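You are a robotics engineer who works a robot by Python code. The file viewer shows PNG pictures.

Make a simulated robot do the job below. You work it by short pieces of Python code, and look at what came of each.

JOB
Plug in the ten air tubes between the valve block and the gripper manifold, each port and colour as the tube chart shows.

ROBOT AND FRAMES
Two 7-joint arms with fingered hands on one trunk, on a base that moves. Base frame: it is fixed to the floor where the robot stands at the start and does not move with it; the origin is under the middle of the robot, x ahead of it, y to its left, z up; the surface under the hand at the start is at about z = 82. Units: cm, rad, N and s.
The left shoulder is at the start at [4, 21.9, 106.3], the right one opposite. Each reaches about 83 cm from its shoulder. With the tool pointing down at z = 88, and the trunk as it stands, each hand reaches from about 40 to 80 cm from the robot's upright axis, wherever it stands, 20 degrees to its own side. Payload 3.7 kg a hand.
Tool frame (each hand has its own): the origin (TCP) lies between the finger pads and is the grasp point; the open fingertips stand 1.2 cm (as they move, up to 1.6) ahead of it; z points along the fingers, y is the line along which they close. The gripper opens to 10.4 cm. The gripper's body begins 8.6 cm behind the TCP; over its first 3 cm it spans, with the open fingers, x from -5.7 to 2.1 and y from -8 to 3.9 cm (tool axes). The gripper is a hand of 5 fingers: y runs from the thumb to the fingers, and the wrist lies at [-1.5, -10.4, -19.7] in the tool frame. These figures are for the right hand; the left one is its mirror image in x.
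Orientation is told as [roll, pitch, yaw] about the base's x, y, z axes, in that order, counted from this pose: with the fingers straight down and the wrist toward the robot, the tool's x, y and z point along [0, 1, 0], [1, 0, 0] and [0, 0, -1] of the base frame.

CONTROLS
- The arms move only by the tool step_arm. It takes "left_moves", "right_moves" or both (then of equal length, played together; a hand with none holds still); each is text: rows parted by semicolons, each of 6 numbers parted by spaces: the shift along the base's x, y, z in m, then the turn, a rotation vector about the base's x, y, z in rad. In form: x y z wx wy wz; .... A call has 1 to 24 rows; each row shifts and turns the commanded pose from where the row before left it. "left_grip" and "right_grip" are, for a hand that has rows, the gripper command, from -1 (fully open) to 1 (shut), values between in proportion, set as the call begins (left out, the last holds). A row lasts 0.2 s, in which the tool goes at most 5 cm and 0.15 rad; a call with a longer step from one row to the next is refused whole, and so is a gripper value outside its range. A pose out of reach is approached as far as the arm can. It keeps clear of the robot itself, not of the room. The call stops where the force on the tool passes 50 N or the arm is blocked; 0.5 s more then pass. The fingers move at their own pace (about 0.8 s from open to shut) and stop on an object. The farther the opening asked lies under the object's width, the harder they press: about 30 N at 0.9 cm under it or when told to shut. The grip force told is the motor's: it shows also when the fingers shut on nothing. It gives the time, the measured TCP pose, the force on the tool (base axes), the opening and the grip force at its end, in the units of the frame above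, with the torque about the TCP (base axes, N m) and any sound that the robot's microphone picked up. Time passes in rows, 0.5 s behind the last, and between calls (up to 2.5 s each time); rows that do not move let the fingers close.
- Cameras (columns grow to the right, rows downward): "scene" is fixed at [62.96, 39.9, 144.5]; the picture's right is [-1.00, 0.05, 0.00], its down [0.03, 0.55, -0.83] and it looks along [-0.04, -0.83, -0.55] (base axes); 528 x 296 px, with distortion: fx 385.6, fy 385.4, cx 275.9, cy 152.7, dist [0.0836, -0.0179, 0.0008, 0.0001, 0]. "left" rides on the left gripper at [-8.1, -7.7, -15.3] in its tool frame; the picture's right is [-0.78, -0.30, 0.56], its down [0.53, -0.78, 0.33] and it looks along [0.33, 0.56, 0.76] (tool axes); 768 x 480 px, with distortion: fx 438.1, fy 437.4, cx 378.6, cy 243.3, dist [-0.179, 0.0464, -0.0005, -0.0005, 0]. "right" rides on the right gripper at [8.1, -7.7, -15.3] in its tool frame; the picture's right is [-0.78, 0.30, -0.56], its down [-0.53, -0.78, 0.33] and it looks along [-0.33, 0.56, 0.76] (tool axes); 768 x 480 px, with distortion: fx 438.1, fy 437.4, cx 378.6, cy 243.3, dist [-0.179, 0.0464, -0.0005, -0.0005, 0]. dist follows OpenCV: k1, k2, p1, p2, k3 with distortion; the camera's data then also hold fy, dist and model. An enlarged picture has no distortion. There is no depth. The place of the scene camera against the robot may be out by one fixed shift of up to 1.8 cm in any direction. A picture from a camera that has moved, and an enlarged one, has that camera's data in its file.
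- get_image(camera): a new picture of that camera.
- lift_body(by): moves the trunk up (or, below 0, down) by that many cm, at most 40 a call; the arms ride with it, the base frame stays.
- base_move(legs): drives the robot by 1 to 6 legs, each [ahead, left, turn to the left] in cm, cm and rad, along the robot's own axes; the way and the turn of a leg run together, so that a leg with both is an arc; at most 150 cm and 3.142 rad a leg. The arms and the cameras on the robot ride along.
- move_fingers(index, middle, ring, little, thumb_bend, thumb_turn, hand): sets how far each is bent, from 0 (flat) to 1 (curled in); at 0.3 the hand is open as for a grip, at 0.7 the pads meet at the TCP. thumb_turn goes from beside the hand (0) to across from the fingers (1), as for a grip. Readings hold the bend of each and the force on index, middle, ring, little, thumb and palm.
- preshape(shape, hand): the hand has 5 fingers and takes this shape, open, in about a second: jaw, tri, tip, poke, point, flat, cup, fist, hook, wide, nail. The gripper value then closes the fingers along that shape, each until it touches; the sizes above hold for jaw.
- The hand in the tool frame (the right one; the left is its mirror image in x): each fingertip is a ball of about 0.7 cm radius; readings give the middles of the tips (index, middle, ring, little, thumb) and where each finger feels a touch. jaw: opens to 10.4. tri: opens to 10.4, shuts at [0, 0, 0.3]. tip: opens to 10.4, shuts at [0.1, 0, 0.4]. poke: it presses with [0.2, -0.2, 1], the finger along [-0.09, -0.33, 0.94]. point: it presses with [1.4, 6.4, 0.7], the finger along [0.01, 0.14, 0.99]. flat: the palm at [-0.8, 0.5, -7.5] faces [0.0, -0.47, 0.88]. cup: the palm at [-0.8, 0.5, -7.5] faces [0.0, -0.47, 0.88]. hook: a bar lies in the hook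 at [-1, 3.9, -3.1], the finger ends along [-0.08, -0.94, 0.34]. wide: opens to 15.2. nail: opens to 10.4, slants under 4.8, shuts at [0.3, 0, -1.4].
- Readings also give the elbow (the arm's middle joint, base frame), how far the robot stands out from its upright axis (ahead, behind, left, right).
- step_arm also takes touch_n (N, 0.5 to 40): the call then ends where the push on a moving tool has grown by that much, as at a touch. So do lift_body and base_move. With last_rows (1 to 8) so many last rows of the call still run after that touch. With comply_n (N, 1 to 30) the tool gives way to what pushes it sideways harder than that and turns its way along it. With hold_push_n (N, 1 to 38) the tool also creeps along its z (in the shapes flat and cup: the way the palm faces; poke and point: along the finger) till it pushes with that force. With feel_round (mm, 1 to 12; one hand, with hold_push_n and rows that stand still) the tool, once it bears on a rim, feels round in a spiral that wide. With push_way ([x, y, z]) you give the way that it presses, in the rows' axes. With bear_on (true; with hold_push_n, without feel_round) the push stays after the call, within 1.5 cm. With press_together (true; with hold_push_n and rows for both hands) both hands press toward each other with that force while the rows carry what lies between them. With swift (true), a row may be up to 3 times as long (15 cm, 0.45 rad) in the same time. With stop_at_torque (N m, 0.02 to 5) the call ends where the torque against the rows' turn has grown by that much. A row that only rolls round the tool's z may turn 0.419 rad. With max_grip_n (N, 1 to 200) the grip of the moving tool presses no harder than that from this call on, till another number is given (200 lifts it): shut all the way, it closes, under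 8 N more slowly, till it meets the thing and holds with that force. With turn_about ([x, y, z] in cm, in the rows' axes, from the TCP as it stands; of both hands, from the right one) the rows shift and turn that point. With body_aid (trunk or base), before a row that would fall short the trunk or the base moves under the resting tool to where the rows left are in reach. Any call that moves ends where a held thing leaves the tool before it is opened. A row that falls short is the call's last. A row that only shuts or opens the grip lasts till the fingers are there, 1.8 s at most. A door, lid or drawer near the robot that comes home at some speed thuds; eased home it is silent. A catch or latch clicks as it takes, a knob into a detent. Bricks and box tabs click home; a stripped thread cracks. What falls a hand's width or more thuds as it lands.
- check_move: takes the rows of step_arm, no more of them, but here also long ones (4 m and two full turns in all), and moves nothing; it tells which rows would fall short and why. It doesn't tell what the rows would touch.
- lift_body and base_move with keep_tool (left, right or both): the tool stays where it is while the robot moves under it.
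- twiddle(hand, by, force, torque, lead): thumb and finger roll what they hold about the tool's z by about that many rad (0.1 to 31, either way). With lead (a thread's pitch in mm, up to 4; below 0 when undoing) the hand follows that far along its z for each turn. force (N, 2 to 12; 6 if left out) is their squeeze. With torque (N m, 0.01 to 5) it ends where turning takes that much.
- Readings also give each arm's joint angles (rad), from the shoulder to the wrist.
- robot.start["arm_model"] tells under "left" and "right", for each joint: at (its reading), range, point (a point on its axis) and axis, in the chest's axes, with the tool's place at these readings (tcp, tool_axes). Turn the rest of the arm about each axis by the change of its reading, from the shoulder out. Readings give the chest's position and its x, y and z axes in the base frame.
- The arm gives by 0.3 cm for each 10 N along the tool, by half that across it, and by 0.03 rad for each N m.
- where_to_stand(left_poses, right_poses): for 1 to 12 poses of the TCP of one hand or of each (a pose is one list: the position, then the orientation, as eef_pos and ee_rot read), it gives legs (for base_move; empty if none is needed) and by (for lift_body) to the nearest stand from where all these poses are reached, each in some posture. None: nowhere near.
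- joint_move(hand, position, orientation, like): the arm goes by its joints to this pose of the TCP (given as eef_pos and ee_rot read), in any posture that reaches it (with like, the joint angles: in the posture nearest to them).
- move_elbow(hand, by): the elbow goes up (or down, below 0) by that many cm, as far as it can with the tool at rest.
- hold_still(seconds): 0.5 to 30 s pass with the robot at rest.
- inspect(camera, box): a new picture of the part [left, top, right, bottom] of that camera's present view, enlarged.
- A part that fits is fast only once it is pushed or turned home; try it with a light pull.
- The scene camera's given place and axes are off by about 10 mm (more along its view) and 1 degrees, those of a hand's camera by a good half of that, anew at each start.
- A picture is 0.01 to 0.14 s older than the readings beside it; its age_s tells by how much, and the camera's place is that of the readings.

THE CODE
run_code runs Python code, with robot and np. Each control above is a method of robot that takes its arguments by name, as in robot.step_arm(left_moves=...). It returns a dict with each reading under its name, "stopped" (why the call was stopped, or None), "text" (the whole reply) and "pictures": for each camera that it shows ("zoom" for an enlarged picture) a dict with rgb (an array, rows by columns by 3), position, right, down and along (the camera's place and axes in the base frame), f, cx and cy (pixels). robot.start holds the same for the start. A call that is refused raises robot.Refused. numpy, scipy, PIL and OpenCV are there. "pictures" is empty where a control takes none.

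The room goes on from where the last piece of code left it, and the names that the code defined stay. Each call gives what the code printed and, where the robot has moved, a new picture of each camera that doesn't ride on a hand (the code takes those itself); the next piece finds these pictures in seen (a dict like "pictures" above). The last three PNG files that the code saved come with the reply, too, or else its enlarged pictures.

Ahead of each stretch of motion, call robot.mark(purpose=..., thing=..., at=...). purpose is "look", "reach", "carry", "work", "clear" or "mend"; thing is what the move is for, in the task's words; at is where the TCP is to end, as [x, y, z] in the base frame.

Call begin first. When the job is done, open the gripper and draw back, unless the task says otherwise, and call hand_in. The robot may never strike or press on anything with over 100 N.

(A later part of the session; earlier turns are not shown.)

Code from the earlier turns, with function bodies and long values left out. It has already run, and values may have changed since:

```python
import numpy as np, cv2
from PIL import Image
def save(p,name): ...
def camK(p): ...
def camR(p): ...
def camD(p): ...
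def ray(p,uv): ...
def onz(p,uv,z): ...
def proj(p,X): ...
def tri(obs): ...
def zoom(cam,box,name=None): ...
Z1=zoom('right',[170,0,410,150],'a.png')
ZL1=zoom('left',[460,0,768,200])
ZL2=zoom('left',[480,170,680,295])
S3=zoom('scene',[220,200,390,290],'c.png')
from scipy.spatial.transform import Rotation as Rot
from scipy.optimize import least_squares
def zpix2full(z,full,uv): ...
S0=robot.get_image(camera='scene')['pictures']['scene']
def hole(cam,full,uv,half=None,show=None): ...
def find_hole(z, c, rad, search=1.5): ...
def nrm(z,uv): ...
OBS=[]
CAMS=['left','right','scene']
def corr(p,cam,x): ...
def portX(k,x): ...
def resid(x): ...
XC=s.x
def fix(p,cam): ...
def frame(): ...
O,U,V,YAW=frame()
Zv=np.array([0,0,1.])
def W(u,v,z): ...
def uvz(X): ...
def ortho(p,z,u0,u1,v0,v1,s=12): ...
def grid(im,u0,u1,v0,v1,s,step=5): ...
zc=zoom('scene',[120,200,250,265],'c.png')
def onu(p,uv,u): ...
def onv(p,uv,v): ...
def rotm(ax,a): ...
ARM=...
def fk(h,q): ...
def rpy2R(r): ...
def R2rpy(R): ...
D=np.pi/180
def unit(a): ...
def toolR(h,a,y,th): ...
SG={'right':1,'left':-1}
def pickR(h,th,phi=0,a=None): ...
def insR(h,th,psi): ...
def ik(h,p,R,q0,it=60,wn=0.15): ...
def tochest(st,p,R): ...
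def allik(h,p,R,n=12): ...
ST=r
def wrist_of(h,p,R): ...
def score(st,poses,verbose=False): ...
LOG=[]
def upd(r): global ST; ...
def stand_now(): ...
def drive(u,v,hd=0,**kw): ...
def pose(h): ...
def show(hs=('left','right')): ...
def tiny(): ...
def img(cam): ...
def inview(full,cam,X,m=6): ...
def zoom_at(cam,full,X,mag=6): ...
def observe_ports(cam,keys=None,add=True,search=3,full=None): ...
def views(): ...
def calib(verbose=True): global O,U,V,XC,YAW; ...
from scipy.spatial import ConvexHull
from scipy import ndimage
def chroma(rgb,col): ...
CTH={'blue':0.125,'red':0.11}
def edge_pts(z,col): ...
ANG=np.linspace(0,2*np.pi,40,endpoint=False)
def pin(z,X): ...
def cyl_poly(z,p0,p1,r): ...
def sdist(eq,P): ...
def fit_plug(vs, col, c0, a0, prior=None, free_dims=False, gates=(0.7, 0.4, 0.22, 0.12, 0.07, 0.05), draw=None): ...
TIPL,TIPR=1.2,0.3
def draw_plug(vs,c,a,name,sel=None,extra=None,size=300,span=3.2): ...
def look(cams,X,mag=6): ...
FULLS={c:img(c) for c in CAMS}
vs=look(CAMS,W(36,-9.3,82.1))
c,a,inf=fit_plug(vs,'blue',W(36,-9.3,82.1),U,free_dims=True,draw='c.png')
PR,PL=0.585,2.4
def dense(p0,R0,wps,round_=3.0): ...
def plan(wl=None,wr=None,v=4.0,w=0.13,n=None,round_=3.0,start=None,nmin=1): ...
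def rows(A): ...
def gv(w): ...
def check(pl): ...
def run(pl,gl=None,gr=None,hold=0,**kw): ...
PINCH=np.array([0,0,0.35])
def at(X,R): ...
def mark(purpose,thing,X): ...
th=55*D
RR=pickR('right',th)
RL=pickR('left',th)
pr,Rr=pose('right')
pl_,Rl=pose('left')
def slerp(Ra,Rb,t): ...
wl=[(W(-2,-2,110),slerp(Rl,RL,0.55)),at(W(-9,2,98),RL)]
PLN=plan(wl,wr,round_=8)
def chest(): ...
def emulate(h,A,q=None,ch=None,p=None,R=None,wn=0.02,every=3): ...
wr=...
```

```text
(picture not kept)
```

```python
def ikw(h,p,R,q0,wn=0.0):
    c,Rc=chest(); q,e,pts=ik(h,Rc.T@(p-c),Rc.T@R,q0,wn=wn); return q,e,uvz(Rc@pts[3]+c)
def cyc(h,q0,pw):
    p,R=pw[0]; q,e,el=ikw(h,p,R,q0); print('start',q.round(2),el.round(0),round(e,2)); q_=q
    for t in pw[1:]:
        A=plan(**{('wl' if h=='left' else 'wr'):[t]},start={h:(p,R)})[h]; o=emulate(h,A,q=q,p=p,R=R,every=0); q=o[-1][0]; p,R=t; print('   ',q.round(2),o[-1][1].round(0),round(o[-1][2],2))
    return q_
for q0 in ([1.0,0.5,-1.0,1.4,0.3,-1.4,0.6],[1.3,0.6,-1.4,1.4,0.6,-1.4,0.7]):
    qR=cyc('right',q0,[at(W(37,1,102),RR),at(W(36.1,5.3,82),RR),at(W(18,8,97),insR('right',th,20*D)),at(W(12,13,89),insR('right',th,50*D)),at(W(36,-9,82),pickR('right',45*D))])
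    qL=cyc('left',q0,[at(W(-9,2,98),RL),at(W(0,5.3,82),RL),at(W(0,3,97),insR('left',th,20*D)),at(W(4,0,86.4),insR('left',th,50*D)),at(W(4,0,86.4),insR('left',45*D,80*D)),at(W(0,-9,82),pickR('left',45*D))])
    c,Rc=chest()
    for h,qq in (('right',qR),('left',qL)):
        qa=np.array(ST[h+'_joint angles']); print(h,[uvz(Rc@fk(h,qa+(qq-qa)*t)[0]+c).round(0).tolist() for t in np.linspace(0,1,7)])
tiny()
```

```text
start [ 1.24  0.49 -1.02  1.57  0.36 -1.83  0.43] [ 48. -27. 109.] 0.0
    [ 1.03  0.35 -1.2   1.15  0.19 -1.38  0.62] [ 44. -28. 102.] 0.0
    [ 0.79  0.34 -0.58  1.46  0.61 -0.88  1.25] [ 44. -32.  97.] 0.0
    [ 0.75 -0.11 -0.57  1.07 -0.39 -0.89  1.97] [ 30. -32.  95.] 0.0
    [ 0.73  0.49 -1.14  1.76 -0.12 -1.82  0.62] [ 48. -35.  96.] 0.0
start [ 1.19  0.41 -1.06  1.5   0.3  -1.79  0.49] [-20. -26. 107.] 0.0
    [ 1.07  0.07 -1.24  0.95  0.14 -1.44  0.7 ] [-10. -26. 103.] 0.0
    [ 0.63  0.55 -0.48  1.71  0.73 -0.91  1.24] [-25. -37.  96.] 0.0
    [ 0.28  0.14 -0.47  1.78 -0.34 -1.03  1.81] [-13. -44.  87.] 0.0
    [ 0.42 -0.18 -0.5   1.54 -0.82 -1.52  2.05] [ -3. -40.  90.] 0.0
    [ 0.52  0.03 -0.85  1.56 -0.59 -1.81  0.33] [ -9. -38.  90.] 0.0
right [[53.0, -25.0, 121.0], [57.0, -21.0, 116.0], [58.0, -17.0, 109.0], [55.0, -12.0, 103.0], [50.0, -7.0, 100.0], [44.0, -3.0, 100.0], [37.0, 1.0, 102.0]]
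left [[22.0, -8.0, 124.0], [18.0, -4.0, 120.0], [13.0, -1.0, 116.0], [8.0, 1.0, 111.0], [2.0, 3.0, 107.0], [-3.0, 3.0, 102.0], [-9.0, 2.0, 98.0]]
start [ 1.49  0.57 -1.39  1.57  0.64 -1.72  0.65] [ 50. -27. 115.] 0.0
    [ 1.21  0.39 -1.54  1.15  0.42 -1.32  0.8 ] [ 45. -27. 107.] 0.0
    [ 0.95  0.49 -0.89  1.46  0.68 -0.75  1.5 ] [ 48. -31. 101.] 0.0
    [ 0.84 -0.   -0.8   1.07 -0.27 -0.94  2.14] [ 33. -30.  97.] 0.0
    [ 0.9   0.54 -1.37  1.76  0.05 -1.83  0.79] [ 49. -32. 100.] 0.0
start [ 1.43  0.48 -1.42  1.5   0.58 -1.68  0.71] [-22. -26. 113.] 0.0
    [ 1.22  0.1  -1.56  0.95  0.42 -1.4   0.85] [-10. -25. 106.] 0.0
    [ 0.84  0.76 -0.85  1.71  0.77 -0.72  1.52] [-30. -36. 102.] 0.0
    [ 0.43  0.35 -0.73  1.78 -0.28 -1.11  2.1 ] [-19. -41.  90.] 0.0
    [ 0.5  -0.05 -0.66  1.54 -0.66 -1.64  2.17] [ -7. -38.  90.] 0.0
    [ 0.59  0.08 -0.95  1.56 -0.48 -1.86  0.42] [-10. -36.  91.] 0.0
right [[53.0, -25.0, 121.0], [56.0, -21.0, 115.0], [55.0, -17.0, 109.0], [52.0, -12.0, 103.0], [47.0, -7.0, 100.0], [41.0, -3.0, 100.0], [37.0, 1.0, 102.0]]
left [[22.0, -8.0, 124.0], [17.0, -4.0, 120.0], [12.0, -1.0, 116.0], [7.0, 1.0, 112.0], [2.0, 2.0, 107.0], [-4.0, 3.0, 103.0], [-9.0, 2.0, 98.0]]
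at 6 s; pictures: t.png
```

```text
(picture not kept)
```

```python
mark('reach','red air tube between the blocks',W(36.1,5.3,82))
upd(robot.move_elbow(hand='right',by=-14)); print(ST['stopped']); show()
pr,Rr=pose('right');pl_,Rl=pose('left')
wr=[(W(40,-4,109),slerp(Rr,RR,0.5)),at(W(36.1,5.3,90),RR)]
wl=[(W(-2,-2,112),slerp(Rl,RL,0.55)),at(W(-9,2,98),RL)]
PLN=plan(wl,wr,round_=8); print(len(PLN['left'])); print(check(PLN)); _=emulate('right',PLN['right']); tiny()
```

```text
None
left uvz [ 22.5   -8.13 123.85] F [-0.5, -0.5, -0.5] T [0.01, 0.02, 0.01] open 10.41 grip 0.1 q [ 1.98 -0.11 -1.19  1.1   1.17 -1.81  1.12] elbow [ -4. -26. 130.]
right uvz [ 52.9  -24.92 121.51] F [-0.4, 0.1, 0.2] T [0.0, -0.02, -0.01] open 10.41 grip 0.2 q [-0.74  1.64  1.64  1.98  1.69 -1.8   0.49] elbow [ 66. -52. 120.]
14
right hand would fall short: row 11, 12, 13, 14 (row 11: joint 1, 2 at its end (1 is at the shoulder); short by 1.4 cm and 0.017 rad; another posture of the arm reaches the last pose; with body_aid the robot looks for a place from which the rows are in reach)
left fingertips at the last pose, as now bent (base frame): [[83.1, -13.9, 98.1], [76.6, -14.1, 102.7], [76.5, -13.2, 104.2], [76.6, -12.6, 105.4], [71.8, -10.5, 98.1]]
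right fingertips at the last pose, as now bent (base frame): [[73.6, -57.9, 90.2], [68.2, -54.1, 94.7], [67.7, -54.9, 96.3], [67.4, -55.3, 97.5], [62.2, -54.5, 90.2]]
right 3 [-0.74  1.8   1.36  2.02  1.53 -1.58  0.61] [ 65. -48. 124.] 0.0
right 6 [-0.82  2.12  1.12  1.91  1.38 -1.35  0.79] [ 60. -41. 129.] 0.0
right 9 [-0.97  2.46  0.95  1.72  1.24 -1.19  0.96] [ 53. -33. 130.] 0.0
right 12 [-1.15  2.57  0.89  1.5   1.05 -1.15  1.08] [ 50. -29. 127.] 8.16
right 14 [-1.15  2.57  0.82  1.4   1.   -1.13  1.16] [ 50. -29. 127.] 16.46
at 8 s; pictures: scene, t.png
```

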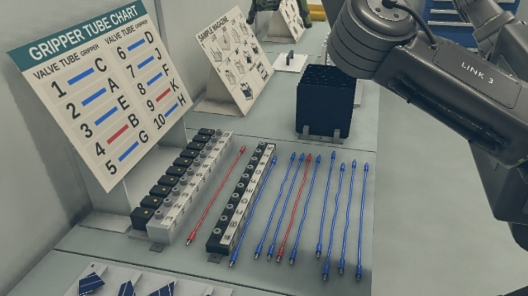

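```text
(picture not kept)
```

```python
c,Rc=chest(); qa=np.array(ST['right_joint angles'])
for tgt,thx in [((38,-3,112),70),((36,-3,116),75),((34,0,108),75)]:
  for q0 in ([1.0,0.9,-0.7,1.6,0.9,-1.6,0.6],[1.4,0.7,-1.3,1.5,0.7,-1.6,0.7]):
    q,e,el=ikw('right',W(*tgt),pickR('right',thx*D),q0); print(tgt,q.round(2),round(e,2),el.round(0))
    print('   ',[uvz(Rc@fk('right',qa+(q-qa)*t)[0]+c).round(0).tolist() for t in np.linspace(0,1,7)])
tiny()
```

```text
(38, -3, 112) [ 1.42  0.62 -0.88  1.68  0.73 -1.92  0.5 ] 0.0 [ 52. -28. 114.]
    [[53.0, -25.0, 122.0], [60.0, -26.0, 117.0], [62.0, -24.0, 111.0], [60.0, -20.0, 105.0], [53.0, -13.0, 103.0], [45.0, -7.0, 106.0], [38.0, -3.0, 112.0]]
(38, -3, 112) [ 1.6   0.71 -1.15  1.68  0.91 -1.79  0.62] 0.0 [ 54. -30. 119.]
    [[53.0, -25.0, 122.0], [59.0, -25.0, 117.0], [60.0, -23.0, 111.0], [57.0, -18.0, 106.0], [50.0, -12.0, 105.0], [43.0, -7.0, 107.0], [38.0, -3.0, 112.0]]
(36, -3, 116) [ 1.5   0.56 -0.83  1.6   0.79 -1.96  0.51] 0.0 [ 50. -27. 117.]
    [[53.0, -25.0, 122.0], [60.0, -26.0, 118.0], [62.0, -24.0, 111.0], [60.0, -19.0, 106.0], [52.0, -12.0, 105.0], [44.0, -7.0, 109.0], [36.0, -3.0, 116.0]]
(36, -3, 116) [ 1.67  0.66 -1.09  1.6   0.98 -1.83  0.63] 0.0 [ 52. -29. 120.]
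    [[53.0, -25.0, 122.0], [59.0, -25.0, 118.0], [60.0, -23.0, 112.0], [57.0, -18.0, 108.0], [49.0, -12.0, 107.0], [41.0, -6.0, 110.0], [36.0, -3.0, 116.0]]
(34, 0, 108) [ 1.36  0.53 -0.9   1.58  0.69 -1.81  0.56] 0.0 [ 49. -27. 112.]
    [[53.0, -25.0, 122.0], [60.0, -25.0, 117.0], [63.0, -23.0, 109.0], [60.0, -18.0, 103.0], [52.0, -11.0, 100.0], [42.0, -5.0, 102.0], [34.0, 0.0, 108.0]]
(34, 0, 108) [ 1.53  0.62 -1.17  1.58  0.88 -1.68  0.69] 0.0 [ 51. -28. 117.]
    [[53.0, -25.0, 122.0], [59.0, -25.0, 117.0], [61.0, -22.0, 110.0], [57.0, -17.0, 104.0], [49.0, -10.0, 102.0], [40.0, -4.0, 103.0], [34.0, 0.0, 108.0]]
at 8 s; pictures: t.png
```

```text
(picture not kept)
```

```python
mark('reach','left plug of the red air tube',W(-9,2,98))
pl_,Rl=pose('left')
PLN=plan([(W(-2,-2,112),slerp(Rl,RL,0.55)),at(W(-9,2,98),RL)],None,round_=8)
run(PLN,gl=gv(3.4))
Rt=pickR('right',78*D); Pt=W(37,-2,118)
q,e,el=ikw('right',Pt,Rt,[1.65,0.8,-1.2,1.6,1.0,-1.7,0.7]); print(q.round(2),e,el)
c,Rc=chest(); qa=np.array(ST['right_joint angles'])
print([uvz(Rc@fk('right',qa+(q-qa)*t)[0]+c).round(0).tolist() for t in np.linspace(0,1,7)])
mark('reach','right plug of the red air tube',Pt)
try:
    upd(robot.joint_move(hand='right',position=Pt.tolist(),orientation=R2rpy(Rt).tolist(),like=q.tolist())); print(ST['stopped'])
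except robot.Refused as ex: print('refused',ex)
show()
save(img('left'),'a.png');save(img('right'),'b.png')
```

```text
["left joints allow a turn about the tool's z of: [1.745, -1.571]"]
[ 1.76  0.68 -1.16  1.51  1.08 -1.76  0.6 ] 1.4121241914978248e-14 [ 52.777 -29.595 122.498]
[[53.0, -25.0, 121.0], [59.0, -25.0, 118.0], [60.0, -22.0, 113.0], [56.0, -17.0, 109.0], [49.0, -10.0, 108.0], [41.0, -5.0, 112.0], [37.0, -2.0, 118.0]]
None
left uvz [-8.91  1.99 98.14] F [-0.3, 0.2, -0.3] T [0.04, 0.02, -0.01] open 3.22 grip 0.0 q [ 1.67  0.48 -1.76  1.51  0.82 -1.55  0.88] elbow [-23. -26. 119.]
right uvz [ 37.08  -2.08 118.04] F [-0.3, -0.5, 0.5] T [0.02, 0.0, -0.01] open 10.41 grip 0.2 q [-0.72  2.52  0.97  1.52  1.65 -1.22  0.71] elbow [ 52. -37. 136.]
at 19 s; pictures: scene, a.png, b.png
```

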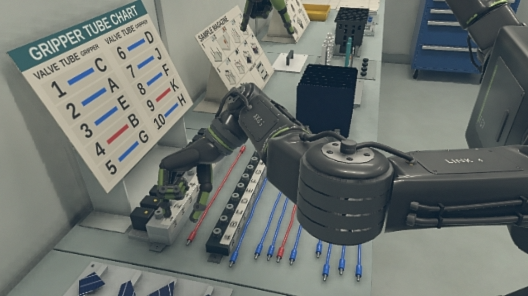

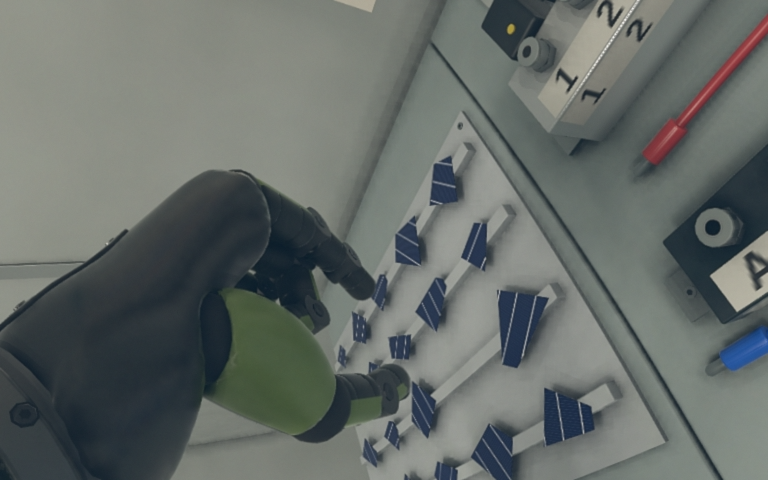

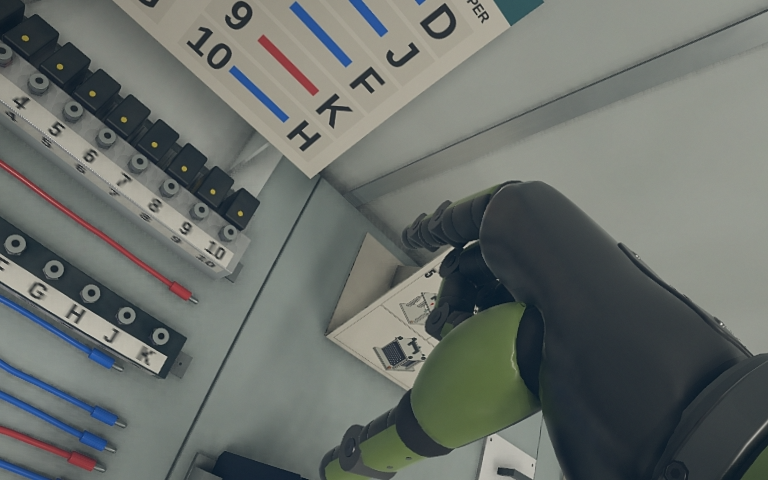

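```python
for cam in ('left','right'):
    o=observe_ports(cam,search=4); print(cam,{k:v.round(2).tolist() for k,v in o.items()})
calib()
def hand_pts(h,w=3.4):
    s=SG[h]; e=w/2+0.7
    P=[(0,e,0.3,0.7),(0,-e,0.3,0.7),(0.3,e*0.6+1.6,-1.6,0.8),(0.5,e*0.4+2.5,-3.8,0.9),(0,-e*0.7-1,-2,0.9),(0,-e*0.3-3,-5.5,1.3),(-1.1,3.5,-2.2,0.85),(-2.8,2.6,-2.7,0.85),(-4.4,1.3,-3.7,0.85),(-1,0.5,-2.6,0.8),(-2.7,-0.1,-3.2,0.8),(0.8,3,-8.5,1.2),(-4.6,1.6,-7,1.2),(-4.2,-3,-10,1.7),(0,-5,-10,2.2),(-1.5,-7.1,-15.3,4.2),(-1.5,-10.4,-19.7,5.5),(8.1,-7.7,-15.3,2.6)]
    P=np.array(P,float); P[:,0]*=s; return P
def boxd(X,lo,hi): return np.linalg.norm(np.maximum(np.maximum(np.array(lo)-X,X-np.array(hi)),0),axis=-1)
def to_uvz(X): return (np.atleast_2d(X)-O)@np.array([U,V,Zv]).T
def obst(Xu,r):
    wafer=boxd(Xu,(49,-25,80),(69,-6.5,99))-r
    ch=np.where((Xu[:,2]>88)&(Xu[:,0]>-6)&(Xu[:,0]<42),(21.4+(np.maximum(Xu[:,2],94)-94)*0.36-Xu[:,1])*0.94,99)-r
    tent=boxd(Xu,(55,11,80),(80,32,106))-r
    return wafer.min(),ch.min(),tent.min()
c,Rc=chest(); qa=np.array(ST['right_joint angles']); p0=fk('right',qa)[0]; HP=hand_pts('right',10.4)
pL_,RL_=pose('left'); HL=hand_pts('left'); XL=pL_+HL[:,:3]@RL_.T
cands=[]
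for u in (30,36,41):
 for v in (-8,-2,4):
  for z in (100,106,112):
   for thx in (55,75):
    for q0 in ([1.3,0.6,-1.2,1.5,0.6,-1.6,0.6],[1.7,0.7,-1.6,1.5,1.0,-1.5,0.8],[2.1,0.6,-1.9,1.5,1.3,-1.4,0.9]):
     q,e,el=ikw('right',W(u,v,z),pickR('right',thx*D),q0)
     if e>0.1: continue
     p1=fk('right',q)[0]; dev=0;sink=0;cl=[]
     for t in np.linspace(0,1,13):
        p,R,pts,ax=fk('right',qa+(q-qa)*t); d=p-p0; ln=unit(p1-p0); s_=np.clip(d@ln,0,np.linalg.norm(p1-p0)); dev=max(dev,np.linalg.norm(d-s_*ln)); sink=max(sink,min(p0[2],p1[2])-p[2])
        X=(p+HP[:,:3]@R.T)@Rc.T+c; cl.append(obst(to_uvz(X),HP[:,3])+((np.linalg.norm(X[:,None]-XL[None],axis=2)-HP[:,3:4]-HL[:,3]).min(),))
     cands.append((u,v,z,thx,dev,sink,*np.min(cl,0),el[2],q))
good=[k for k in cands if k[4]<18.5 and k[5]<4]
good.sort(key=lambda k:-min(k[6:10])); print(len(cands),len(good))
for k in good[:10]: print(np.round(k[:11],1),k[11].round(2))
print('best dev',sorted([round(k[4],1) for k in cands])[:5]); tiny()
```

```text
left {'A': [-0.32, -0.09], '1': [-0.27, -0.02]}
right {'F': [0.58, 0.1], 'G': [0.54, 0.07], 'H': [0.5, 0.05], 'J': [0.46, 0.04], 'K': [0.43, 0.02], '4': [0.56, 0.24], '5': [0.52, 0.21], '6': [0.48, 0.19], '7': [0.45, 0.17], '8': [0.42, 0.15], '9': [0.39, 0.13], '10': [0.37, 0.11]}
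[[-0.007  0.002 -0.001  0.372 -0.644 -0.277]
 [ 0.001  0.007 -0.009 -0.029 -0.844 -0.523]
 [-0.003 -0.004 -0.003 -1.302 -0.165  0.22 ]]
[[ 73.466 -20.68   85.382  -0.294   4.015]
 [ 85.948 -24.464  87.995  -0.294   4.015]]
rms 0.2065748284019068 max 0.8582448147738571 sd [0.217 0.098 0.109 0.002 0.004]
view rot(mrad) [0.8 0.4 0.  0.8 2.3 0.4 1.8] pos [0.016 0.011 0.    0.019 0.029 0.012 0.034]
162 0
best dev [np.float64(30.5), np.float64(30.6), np.float64(30.7), np.float64(30.8), np.float64(30.9)]
at 19 s; pictures: t.png
```

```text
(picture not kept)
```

```python
def jpath(qa,q,HP):
    p0=fk('right',qa)[0];p1=fk('right',q)[0]; dev=0;sink=0;cl=[];L=0;pp=p0
    for t in np.linspace(0,1,13):
        p,R,pts,ax=fk('right',qa+(q-qa)*t); d=p-p0; ln=unit(p1-p0+1e-6); s_=np.clip(d@ln,0,np.linalg.norm(p1-p0)); dev=max(dev,np.linalg.norm(d-s_*ln)); sink=max(sink,min(p0[2],p1[2])-p[2]);L+=np.linalg.norm(p-pp);pp=p
        X=(p+HP[:,:3]@R.T)@Rc.T+c; cl.append(min(obst(to_uvz(X),HP[:,3])))
    return dev,sink,min(cl),L
cands=[]
goal=W(36,5,90)
for u in (40,48,56,62):
 for v in (-32,-22,-12):
  for z in (108,116,124):
   for thx in (75,):
    for q0 in ([0.9,1.1,-0.4,1.9,1.3,-1.7,0.5],[1.5,1.1,-0.9,1.9,1.3,-1.6,0.6],[2.1,1.0,-1.4,1.9,1.4,-1.4,0.8]):
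     q,e,el=ikw('right',W(u,v,z),pickR('right',thx*D),q0)
     if e>0.1 or q[1]>1.4: continue
     d=jpath(qa,q,HP); cands.append((u,v,z,*d,d[3]+np.linalg.norm(W(u,v,z)-goal),el[2],q))
cands.sort(key=lambda k:max(k[3]/19,k[4]/4.5))
for k in cands[:14]: print(np.round(k[:9],1),k[9].round(2))
tiny()
```

```text
[ 62.  -22.  124.    9.3   0.   21.   58.9 109.5 118.6] [ 1.56  1.34 -0.54  1.74  1.27 -2.01  0.06]
[ 62.  -22.  124.   10.    0.   20.6  61.  111.6 119.5] [ 1.73  1.39 -0.76  1.74  1.32 -1.95  0.08]
[ 56.  -22.  124.   12.6   0.   19.2  60.4 108.2 120.4] [ 1.8   1.32 -0.83  1.88  1.37 -2.01  0.28]
[ 56.  -22.  124.   14.7   0.6  17.4  67.5 115.3 122.5] [ 2.29  1.37 -1.4   1.88  1.46 -1.88  0.31]
[ 48.  -22.  116.   14.7   1.9  13.8  53.8  93.1 116.4] [ 1.37  1.25 -0.56  2.21  1.32 -2.01  0.61]
[ 62.  -12.  116.   14.9   2.   14.   64.6 105.1 114.3] [ 1.23  1.19 -0.44  1.64  1.05 -1.79  0.03]
[ 62.  -12.  108.   15.1   0.    8.   57.7  93.6 112.8] [ 0.87  1.32 -0.37  1.76  1.1  -1.52  0.14]
[ 48.  -22.  108.   15.3   0.    8.   48.2  82.8 113.8] [ 0.86  1.37 -0.33  2.36  1.2  -1.78  0.67]
[ 48.  -22.  116.   15.8   2.   13.7  56.3  95.6 118.7] [ 1.62  1.33 -0.86  2.21  1.38 -1.9   0.64]
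[ 62.  -12.  116.   15.8   2.6  13.4  67.4 107.9 117.9] [ 1.54  1.31 -0.9   1.64  1.21 -1.63  0.1 ]
[ 56.  -12.  108.   16.7   0.3   7.6  59.3  91.1 111.8] [ 0.95  1.23 -0.44  1.9   1.03 -1.64  0.29]
[ 56.  -12.  116.   17.2   3.1  12.7  64.8 101.8 114.3] [ 1.27  1.12 -0.5   1.77  1.04 -1.87  0.2 ]
[ 48.  -22.  124.   17.8   0.8  16.9  63.5 108.6 123.7] [ 2.05  1.21 -1.11  2.    1.47 -2.01  0.58]
[ 48.  -22.  124.   17.8   0.8  16.9  63.5 108.5 123.7] [ 2.05  1.21 -1.1   2.    1.47 -2.01  0.58]
at 19 s; pictures: t.png
```

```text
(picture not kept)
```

```python
Pt=W(49,-22,116);Rt=pickR('right',82*D)
q,e,el=ikw('right',Pt,Rt,[1.62,1.3,-0.9,2.15,1.38,-1.8,0.64]); print(q.round(2),e,el,jpath(qa,q,HP))
th=55*D; RR=pickR('right',th); RL=pickR('left',th)
wr=[(W(39,-3,106),slerp(Rt,RR,0.5)),at(W(36.1,5.3,90),RR)]
o=emulate('right',plan(None,wr,round_=8,start={'right':(Pt,Rt)})['right'],q=q,p=Pt,R=Rt)
if o[-1][2]<0.1 and o[-1][0][1]<1.2:
    mark('reach','right plug of the red air tube',Pt)
    upd(robot.joint_move(hand='right',position=Pt.tolist(),orientation=R2rpy(Rt).tolist(),like=q.tolist())); print(ST['stopped']); show()
    PLN=plan(None,wr,round_=8); print(check(PLN))
tiny()
```

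```text
[ 1.62  1.42 -0.86  2.16  1.47 -1.78  0.61] 1.2270630003068474e-14 [ 65.102 -48.661 118.51 ] (np.float64(15.186463920652194), np.float64(1.1492600359929401), np.float64(14.63373750987694), np.float64(55.01258370501937))
right 3 [ 1.59  1.18 -1.05  2.08  1.21 -1.75  0.69] [ 63. -41. 118.] 0.0
right 6 [ 1.57  0.89 -1.27  1.85  0.94 -1.68  0.72] [ 57. -33. 117.] 0.0
right 9 [ 1.49  0.65 -1.46  1.58  0.72 -1.55  0.74] [ 52. -29. 115.] 0.0
right 12 [ 1.38  0.45 -1.57  1.28  0.57 -1.42  0.75] [ 46. -26. 111.] 0.0
None
left uvz [-9.09  1.65 98.31] F [0.0, 0.1, 0.2] T [0.0, -0.01, -0.03] open 3.22 grip 0.1 q [ 1.66  0.48 -1.76  1.5   0.81 -1.54  0.88] elbow [-23. -26. 120.]
right uvz [ 48.94 -21.97 116.11] F [-0.2, 0.0, 0.1] T [0.01, 0.0, 0.0] open 10.41 grip 0.0 q [ 1.21  1.28 -0.36  2.16  1.39 -1.95  0.6 ] elbow [ 64. -45. 116.]
every row is in reach
right fingertips at the last pose, as now bent (base frame): [[73.6, -58.4, 90.0], [68.3, -54.6, 94.5], [67.7, -55.3, 96.1], [67.5, -55.8, 97.3], [62.3, -55.0, 90.0]]
at 24 s; pictures: scene, t.png
```

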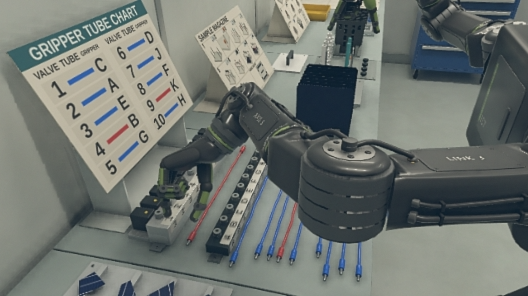

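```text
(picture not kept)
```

```python
mark('reach','right plug of the red air tube',W(36.1,5.3,90))
run(PLN,gr=gv(3.5)); show(); print(ST['right_fingertips'])
o=observe_ports('right',search=4); print({k:v.round(2).tolist() for k,v in o.items()})
calib()
FULLS={c:img(c) for c in CAMS}
save(FULLS['right'],'a.png')
```

```text
["right joints allow a turn about the tool's z of: [1.222, -1.396]"]
left uvz [-9.23  1.59 98.28] F [0.1, -0.1, -0.6] T [-0.01, 0.02, 0.02] open 3.22 grip 0.0 q [ 1.66  0.48 -1.76  1.51  0.81 -1.54  0.89] elbow [-23. -26. 120.]
right uvz [35.85  5.32 90.13] F [1.2, 0.0, 0.3] T [0.0, 0.0, 0.01] open 3.71 grip 0.1 q [ 1.22  0.43 -1.31  1.28  0.38 -1.49  0.64] elbow [ 46. -27. 108.]
[[0.02, 2.34, 0.46], [-0.93, -0.44, -4.68], [-2.53, -0.73, -5.49], [-3.72, -0.82, -6.07], [0.03, -2.55, 0.31]]
{'G': [0.17, 0.27], 'H': [0.19, 0.29], 'J': [0.2, 0.29], 'K': [0.21, 0.3], '8': [0.24, 0.26], '9': [0.24, 0.28], '10': [0.24, 0.29]}
[[-0.008  0.002 -0.     0.222 -0.347 -0.496]
 [ 0.002  0.007 -0.009 -0.11  -0.89  -0.861]
 [-0.004 -0.003 -0.004 -0.997 -0.227  0.239]]
[[ 73.15  -20.522  85.702  -0.294   4.003]
 [ 85.586 -24.301  88.315  -0.294   4.002]]
rms 0.2881819450854671 max 1.033049180662604 sd [0.19  0.073 0.075 0.001 0.003]
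view rot(mrad) [1.2 0.6 0.  1.1 2.1 0.6 1.7 1.1] pos [0.056 0.018 0.    0.026 0.028 0.037 0.053 0.035]
at 28 s; pictures: scene, a.png
```

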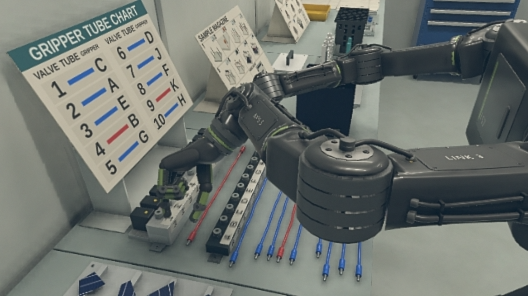

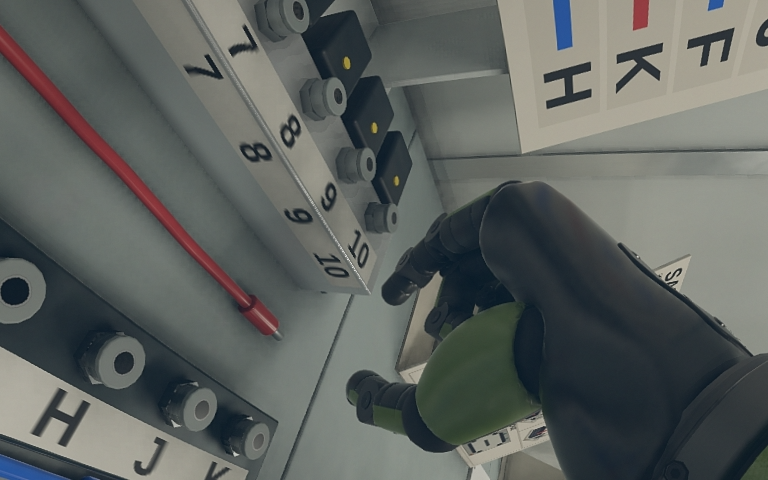

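```python
def tips_overlay(h):
    p,R=pose(h); z=fix(zoom_at(h,FULLS[h],p,mag=3),h); im=np.clip(z['rgb']*1.7,0,255).astype(np.uint8)
    for i in (0,4):
        X=p+R@np.array(ST[h+'_fingertips'][i]); q=pin(z,X)[0]; d=(X-z['position'])@z['along']
        cv2.circle(im,(int(q[0]),int(q[1])),int(0.7*z['f']/d),(255,0,0),1,cv2.LINE_AA)
    return im
Image.fromarray(np.hstack([tips_overlay('left')[:,150:600],tips_overlay('right')[:,150:600]])).save('a.png')
def PZ(): return XC[20]-3.43
def lying(zs=0.05): return lambda c,a: np.array([(c[2]-PZ())/zs*3,a[2]/0.02*3])
vs=look(['right'],W(36.1,6.2,PZ()),mag=4); cR,aR,inf=fit_plug(vs,'red',W(36.1,6.2,PZ()),U,prior=lying(),draw='b.png'); print(uvz(cR),aR@U,aR@V,aR[2],inf)
vs=look(['left','scene'],W(0,6.2,PZ()),mag=5); cL,aL,inf=fit_plug(vs,'red',W(0,6.2,PZ()),-U,prior=lying(),draw='c.png'); print(uvz(cL),aL@U,aL@V,aL[2],inf)
f=fix(FULLS['right'],'right'); print('valve front top corner',uvz(onz(f,(368,293),XC[25]-1.6)),'manifold back',uvz(onz(f,(278,420),XC[20]-1.3)))
```

```text
[36.798  6.376 81.851] 0.999882650448625 -0.015255748493960863 0.0013955177253046204 {'n': [148], 'rms': [0.011465546338730448], 'r': 0.585, 'L': 2.4}
[-0.285  6.387 81.965] -0.9999564472031465 -0.0045008572182109585 -0.008175939160870286 {'n': [215, 41], 'rms': [0.007938177568154807, 0.03461555041265209], 'r': 0.585, 'L': 2.4}
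valve front top corner [38.943  9.717 86.715] manifold back [38.688  1.526 84.402]
at 28 s; pictures: a.png, b.png, c.png
```

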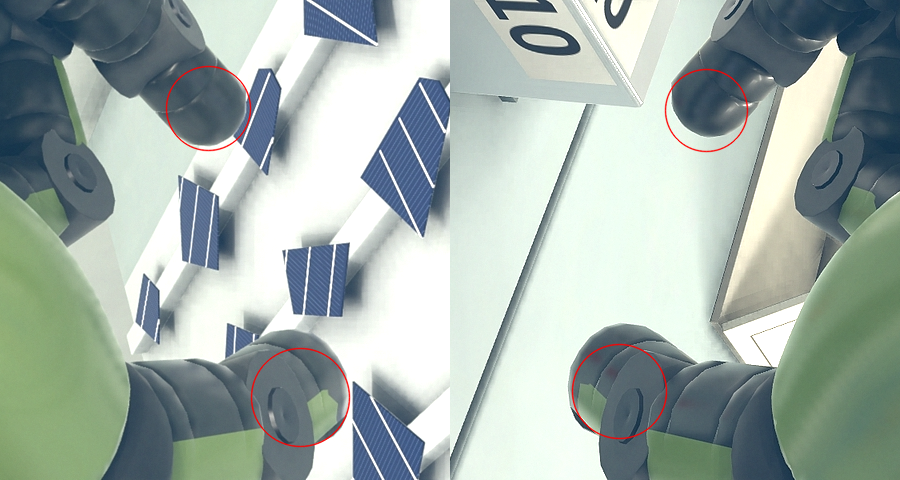

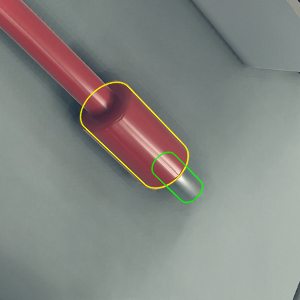

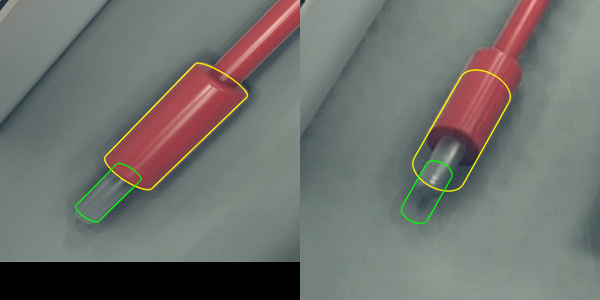

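```python
def fit_plug(vs,col,c0,a0,prior=None,gates=(0.7,0.4,0.22,0.12,0.07,0.05),draw=None,sa=0.5,sc=1.0):
    E=[edge_pts(z,col) for z in vs]; a0=unit(a0); e1=unit(np.cross(a0,[0.37,0.53,0.76]));e2=np.cross(a0,e1); nv=len(vs)
    def unpack(x): return c0+x[:3],unit(a0+x[3]*e1+x[4]*e2)
    x=np.zeros(5+nv)
    for g in gates:
        c,a=unpack(x); sel=[]
        for z,(P,N) in zip(vs,E):
            s=((c-z['position'])@z['along'])/z['f']
            if len(P)==0: sel.append((P,s,1)); continue
            d,n=sdist(cyl_poly(z,c-a*PL/2,c+a*PL/2,PR)[1],P); k=(np.abs(d*s)<g)&((n*N).sum(1)>0.88)
            dt,_=sdist(cyl_poly(z,c-a*(PL/2+3),c-a*(PL/2),0.3)[1],P); k&=~((np.abs(dt*s)<0.1)&(d*s>0.03))
            st_=max(1,int(0.03/s)); sel.append((P[k][::st_],s,np.sqrt(min(1,st_*s/0.25))))
        def res(x):
            c,a=unpack(x); out=[]
            for i,(z,(P,s,w)) in enumerate(zip(vs,sel)):
                if len(P):
                    r=(sdist(cyl_poly(z,c-a*PL/2,c+a*PL/2,PR)[1],P)[0]*s-x[5+i])/max(g/3,0.02)
                    out.append(w*r/(1+r*r)**0.25)
            out+=[x[:3]/sc,x[3:5]/sa,x[5:]/0.01]
            if prior is not None: out.append(prior(c,a))
            return np.concatenate(out)
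        so=least_squares(res,x,x_scale=0.1,max_nfev=30); x=so.x
    c,a=unpack(x); C=np.linalg.inv(so.jac.T@so.jac); Jt=np.c_[np.eye(3),2.4*e1,2.4*e2]
    info=dict(n=[len(s_[0]) for s_ in sel],rms=[round(float(np.sqrt(np.mean((sdist(cyl_poly(z,c-a*PL/2,c+a*PL/2,PR)[1],P)[0]*s)**2))),3) if len(P) else 0 for z,(P,s,w) in zip(vs,sel)],sd_tip=round(float(np.sqrt(np.trace(Jt@C[:5,:5]@Jt.T))),3))
    if draw: draw_plug(vs,c,a,draw)
    return c,a,info
def lying(zs=0.01): return lambda c,a: np.array([(c[2]-PZ())/zs,a[2]/0.005])
def auvz(a): return np.array([a@U,a@V,a[2]])
vsR=look(['right'],W(36.1,6.2,PZ()),mag=4); cR,aR,inf=fit_plug(vsR,'red',W(36.1,6.2,PZ()),U,prior=lying()); print(uvz(cR),auvz(aR),inf)
vsL=look(['left','scene'],W(0,6.2,PZ()),mag=5); cL,aL,inf=fit_plug(vsL,'red',W(0,6.2,PZ()),-U,prior=lying()); print(uvz(cL),auvz(aL),inf)
c2,a2,inf=fit_plug(vsL,'red',cL,aL); print('free',uvz(c2),auvz(a2),inf,PZ())
Image.fromarray(np.hstack([draw_plug(vsR,cR,aR,None),draw_plug(vsL,cL,aL,None)])).save('a.png')
```

```text
[36.346  6.168 82.271] [ 1.    -0.012 -0.001] {'n': [147], 'rms': [0.027], 'sd_tip': 0.035}
[-0.194  6.233 82.271] [-1.   -0.01 -0.  ] {'n': [212, 41], 'rms': [0.016, 0.036], 'sd_tip': 0.027}
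free [-0.117  6.124 82.487] [-0.999  0.016 -0.049] {'n': [205, 60], 'rms': [0.022, 0.035], 'sd_tip': 0.232} 82.27190859876752
at 28 s; pictures: a.png
```

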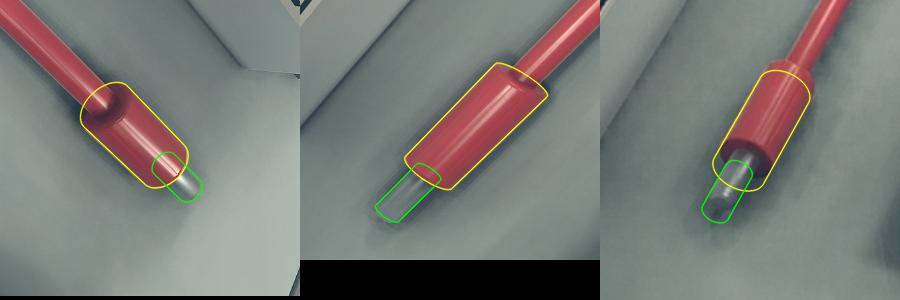

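```python
o=observe_ports('scene',add=False,search=2); print({k:v.round(2).tolist() for k,v in o.items()})
print(FULLS['scene']['position'],FULLS['scene']['right'],S0['position'])
# stereo of old raw zooms with the present calibration
for nm,col,X,a,zs in [('redL','red',W(0,6.2,82.3),-U,[(ZL1,'left'),(Z1,'right'),(zc,'scene')]),('t-4.8L','blue',W(-3.4,-4.7,82.3),-U,[(ZL2,'left'),(Z1,'right'),(S3,'scene')]),('t-9L','blue',W(-0.3,-9.2,82.3),-U,[(ZL2,'left'),(Z1,'right'),(S3,'scene')])]:
    for sub in ([0,1],[0,2],[1,2],[0,1,2]):
        vs=[fix(*zs[i]) for i in sub]; c_,a_,inf=fit_plug(vs,col,X,a); print(nm,sub,uvz(c_).round(2),auvz(a_).round(2),inf)
Image.fromarray(cv2.resize(vsL[1]['rgb'],None,fx=2,fy=2,interpolation=cv2.INTER_CUBIC)).save('a.png')
```

```text
{'A': [0.01, -0.01], 'B': [0.01, -0.01], 'C': [0.01, 0.0], 'D': [0.01, 0.0], 'E': [0.01, 0.01], 'F': [0.01, 0.01], 'G': [0.01, 0.01], 'H': [-0.0, 0.01], '1': [0.0, -0.01], '3': [0.14, 0.03]}
[ 62.96  39.9  144.5 ] [-0.999  0.051  0.   ] [ 62.96  39.9  144.5 ]
redL [0, 1] [ 0.07  5.97 82.57] [-1.    0.05 -0.06] {'n': [75, 89], 'rms': [0.027, 0.03], 'sd_tip': 0.136}
redL [0, 2] [ 0.    6.3  82.15] [-1.    0.04 -0.07] {'n': [78, 57], 'rms': [0.025, 0.022], 'sd_tip': 0.189}
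redL [1, 2] [-0.04  6.19 82.38] [-1.   -0.01 -0.01] {'n': [91, 66], 'rms': [0.03, 0.024], 'sd_tip': 0.108}
redL [0, 1, 2] [-0.02  6.15 82.4 ] [-1.   -0.07  0.07] {'n': [59, 89, 55], 'rms': [0.028, 0.029, 0.024], 'sd_tip': 0.094}
t-4.8L [0, 1] [-3.32 -4.9  82.57] [-1.    0.03 -0.06] {'n': [166, 133], 'rms': [0.016, 0.015], 'sd_tip': 0.084}
t-4.8L [0, 2] [-3.51 -4.52 81.86] [-1.    0.01 -0.05] {'n': [173, 45], 'rms': [0.015, 0.023], 'sd_tip': 0.188}
t-4.8L [1, 2] [-3.48 -4.67 82.3 ] [-1.    0.02 -0.04] {'n': [133, 56], 'rms': [0.013, 0.023], 'sd_tip': 0.088}
t-4.8L [0, 1, 2] [-3.43 -4.72 82.35] [-1.   -0.02  0.01] {'n': [86, 131, 42], 'rms': [0.042, 0.018, 0.021], 'sd_tip': 0.08}
t-9L [0, 1] [-0.23 -9.35 82.64] [-1.    0.03 -0.05] {'n': [186, 133], 'rms': [0.016, 0.016], 'sd_tip': 0.079}
t-9L [0, 2] [-0.4  -8.99 81.8 ] [-1.    0.01 -0.01] {'n': [192, 37], 'rms': [0.015, 0.024], 'sd_tip': 0.159}
t-9L [1, 2] [-0.38 -9.14 82.36] [-1.    0.03 -0.04] {'n': [135, 45], 'rms': [0.016, 0.025], 'sd_tip': 0.096}
t-9L [0, 1, 2] [-0.25 -9.33 82.6 ] [-1.    0.01 -0.01] {'n': [180, 129, 16], 'rms': [0.017, 0.017, 0.067], 'sd_tip': 0.083}
at 28 s; pictures: a.png
```

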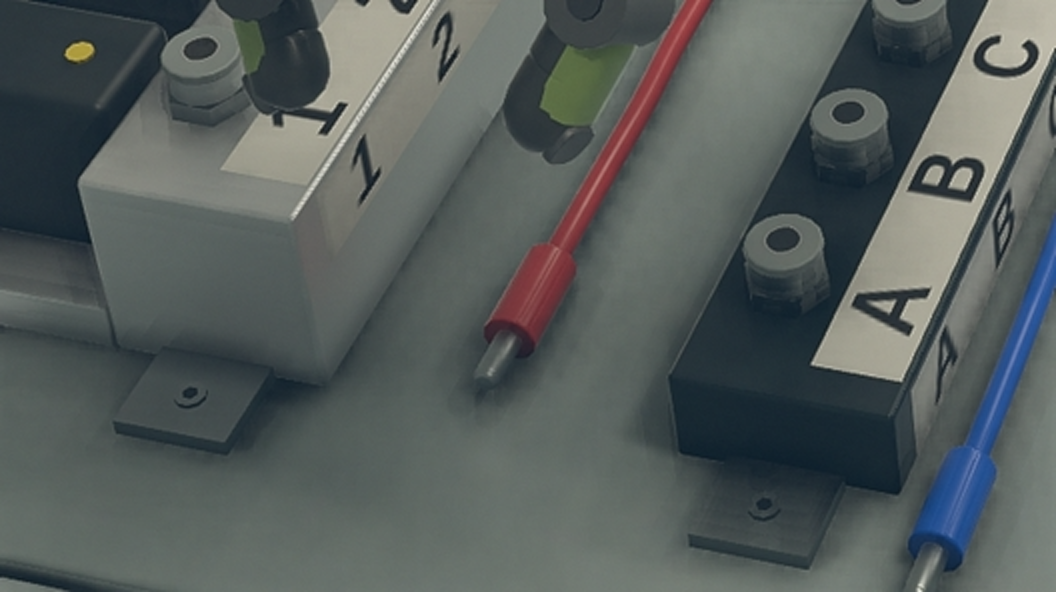

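```python
z=fix(zoom('right',[330,170,570,460]),'right'); im=np.clip(z['rgb']*2.0,0,255).astype(np.uint8)
p,R=pose('right')
for y in range(-5,6):
    for zz in range(-8,2):
        q=pin(z,p+R@np.array([0.9,y,zz]))[0]; cv2.circle(im,(int(q[0]),int(q[1])),2,(255,0,0),-1)
        if y%2==0 and zz%2==0: cv2.putText(im,f'{y},{zz}',(int(q[0])+3,int(q[1])),0,0.35,(255,255,0),1)
Image.fromarray(im).save('a.png')
```

```text
at 28 s; pictures: a.png
```

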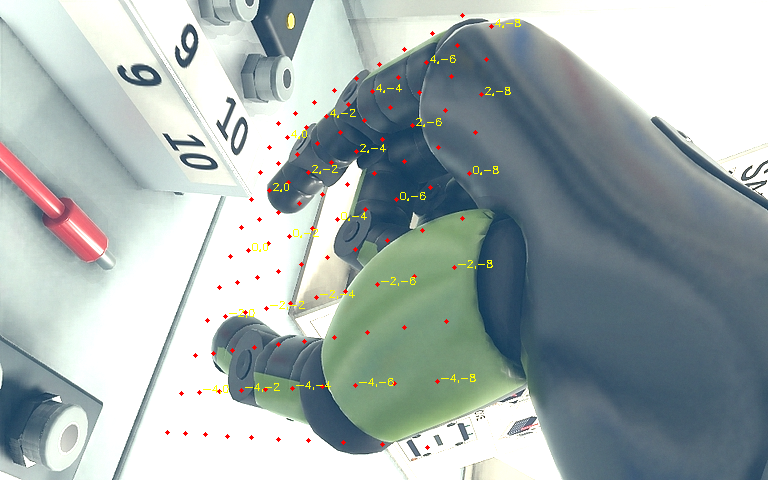

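```python
def PZ(): return XC[20]-3.3
def pickR2(h,th,yaw=0,phi=0,a=None):
    a=SG[h]*U if a is None else unit([a[0],a[1],0])
    a=rotm(Zv,SG[h]*yaw)@a; y=np.cross(Zv,a)*SG[h]
    return toolR(h,a,np.cos(phi)*y+np.sin(phi)*Zv,th)
RR=pickR2('right',55*D,8*D,3*D); RL=pickR2('left',55*D,8*D,3*D)
print(RR.T@np.array([U,V,Zv]).T)
mark('reach','right plug of the red air tube',W(36,5.85,82.5))
run(plan(None,[at(W(36.0,5.85,85.6),RR)],v=2),gr=gv(2.2)); show(['right']); print(ST['right_fingertips'])
FULLS={c:img(c) for c in CAMS}
o=observe_ports('right',search=2); print({k:v.round(2).tolist() for k,v in o.items()})
vsR=look(['right'],W(36.1,6.2,PZ()),mag=4); cR,aR,inf=fit_plug(vsR,'red',W(36.1,6.2,PZ()),U,prior=lying(),draw='b.png'); print(uvz(cR),auvz(aR),inf)
save(FULLS['right'],'a.png')
```

```text
[[-0.815 -0.084 -0.573]
 [-0.139  0.989  0.052]
 [ 0.562  0.122 -0.818]]
["right joints allow a turn about the tool's z of: [1.396, -1.571]"]
right uvz [35.89  5.59 85.91] F [-1.7, 0.6, -0.2] T [0.01, 0.01, 0.01] open 2.22 grip 0.0 q [ 1.13  0.5  -1.35  1.35  0.3  -1.31  0.65] elbow [ 48. -29. 106.]
[[0.19, 1.0, 0.08], [-0.87, -0.44, -4.91], [-2.41, -0.68, -5.7], [-3.64, -0.85, -6.31], [0.07, -0.96, 0.13]]
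{'G': [-0.28, -0.02], 'H': [-0.25, 0.01], 'J': [-0.23, 0.02], 'K': [-0.22, 0.02]}
[35.689  5.878 82.402] [ 1.    -0.001 -0.   ] {'n': [109], 'rms': [0.014], 'sd_tip': 0.057}
at 29 s; pictures: scene, b.png, a.png
```

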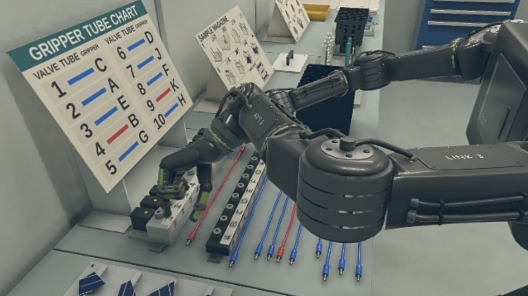

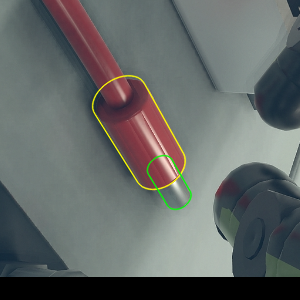

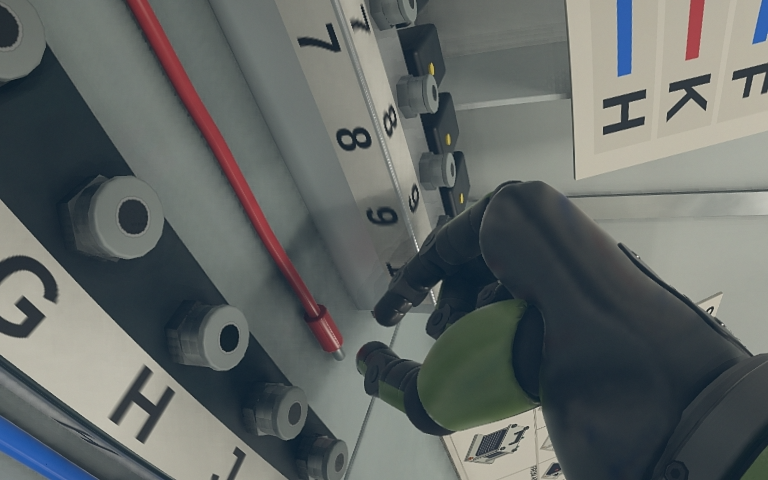

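```python
print(ST['right_bend'],ST['right_eef_pos'],ST['right_ee_rot'])
upd(robot.hold_still(seconds=0.5)); print(ST['right_bend'],ST['right_eef_pos'],ST['right_ee_rot']); show(['right']); print(ST['right_fingertips'],ST['right_finger forces'])
FULLS={c:img(c) for c in CAMS}
p,R=pose('right'); print(R.T@(FULLS['right']['position']-p))
calib()
Image.fromarray(tips_overlay('right')).save('a.png')
```

```text
[0.7, 0.94, 0.96, 0.97, 0.63, 1.0] [68.1, -56.49, 85.91] [-0.613, -0.053, -0.147]
[0.61, 0.93, 0.95, 0.96, 0.62, 1.0] [68.11, -56.47, 85.91] [-0.613, -0.053, -0.147]
right uvz [35.87  5.59 85.91] F [-0.7, -0.9, 0.9] T [0.01, -0.01, 0.01] open 2.11 grip 0.0 q [ 1.13  0.5  -1.35  1.35  0.3  -1.31  0.65] elbow [ 48. -29. 106.]
[[0.08, 1.78, 0.37], [-0.87, -0.38, -4.66], [-2.53, -0.75, -5.66], [-3.59, -0.78, -6.1], [0.07, -1.97, 0.25]] [0.0, 0.0, 0.0, 0.1, 0.1, 0.1]
[  8.211  -7.621 -15.134]
[[-0.007  0.002 -0.     0.338 -0.325 -0.484]
 [ 0.002  0.009 -0.008 -0.066 -0.837 -0.779]
 [-0.003 -0.004 -0.002 -1.008 -0.242  0.213]]
[[ 73.093 -20.527  85.586  -0.294   4.005]
 [ 85.553 -24.3    88.179  -0.294   4.005]]
rms 0.28337457395065413 max 1.1340648017698143 sd [0.182 0.072 0.078 0.001 0.003]
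view rot(mrad) [1.4 0.8 0.  1.1 2.5 0.5 2.  1.9 1. ] pos [0.044 0.007 0.    0.022 0.028 0.033 0.039 0.137 0.098]
at 30 s; pictures: scene, a.png
```

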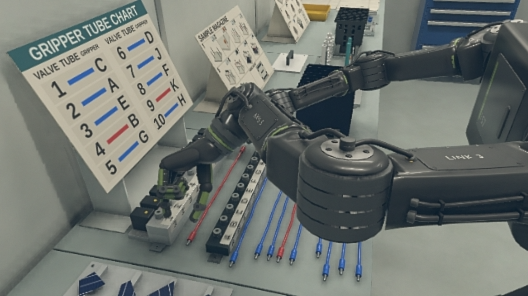

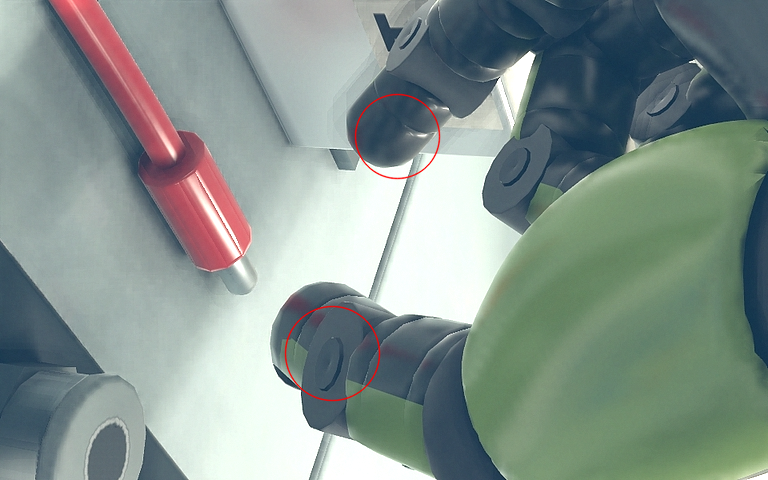

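```python
keys,idx=views(); ALL=[robot.start]+LOG
for i,k in enumerate(keys):
    if k[0]=='scene': continue
    p=OBS[list(idx).index(i)][1]; h=k[0]; best=None
    for j,s_ in enumerate(ALL):
        P=np.array(s_[h+'_eef_pos']);R=rpy2R(s_[h+'_ee_rot']); t=R.T@(p['position']-P); e=np.linalg.norm(t-[8.1*SG[h],-7.7,-15.3])
        if e<0.5: print(i,h,j,t.round(2),(R.T@p['along']).round(4),(R.T@p['right']).round(4))
for n in range(3):
    f=img('right'); print(f['position'],f['along'],f['age_s'])
tiny()
```

```text
0 left 0 [ -8.01  -7.76 -15.17] [0.332 0.557 0.761] [-0.775 -0.297  0.557]
1 right 0 [  8.07  -7.66 -15.35] [-0.335  0.555  0.761] [-0.776  0.296 -0.557]
3 left 2 [ -8.03  -7.47 -15.23] [0.333 0.554 0.763] [-0.776 -0.298  0.556]
3 left 3 [ -8.16  -7.5  -15.08] [0.334 0.554 0.762] [-0.776 -0.298  0.556]
4 right 2 [  8.2   -7.66 -15.23] [-0.332  0.556  0.762] [-0.777  0.297 -0.555]
4 right 3 [  8.03  -7.61 -15.19] [-0.331  0.556  0.763] [-0.778  0.297 -0.554]
4 right 4 [  8.02  -7.65 -15.24] [-0.331  0.556  0.763] [-0.778  0.297 -0.554]
5 left 4 [ -8.16  -7.64 -15.22] [0.334 0.555 0.762] [-0.776 -0.296  0.556]
5 left 5 [ -8.18  -7.61 -15.23] [0.334 0.555 0.762] [-0.776 -0.296  0.556]
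5 left 6 [ -8.17  -7.7  -15.02] [0.334 0.555 0.762] [-0.776 -0.296  0.556]
5 left 7 [ -8.27  -7.67 -15.11] [0.334 0.557 0.761] [-0.775 -0.297  0.557]
5 left 8 [ -8.25  -7.65 -15.08] [0.334 0.557 0.761] [-0.775 -0.297  0.557]
5 left 9 [ -8.26  -7.66 -15.08] [0.334 0.557 0.761] [-0.775 -0.297  0.557]
6 right 5 [  8.17  -7.49 -15.13] [-0.335  0.556  0.76 ] [-0.776  0.295 -0.558]
7 right 7 [  7.97  -7.62 -15.23] [-0.332  0.555  0.763] [-0.777  0.297 -0.554]
8 right 8 [  8.22  -7.63 -15.13] [-0.333  0.557  0.761] [-0.776  0.296 -0.556]
8 right 9 [  8.21  -7.64 -15.12] [-0.333  0.557  0.761] [-0.776  0.296 -0.556]
[ 62.44 -40.04  93.15] [ 0.468 -0.787 -0.401] 0.031
[ 62.44 -40.04  93.15] [ 0.468 -0.787 -0.401] 0.031
[ 62.44 -40.04  93.15] [ 0.468 -0.787 -0.401] 0.031
at 30 s; pictures: t.png
```

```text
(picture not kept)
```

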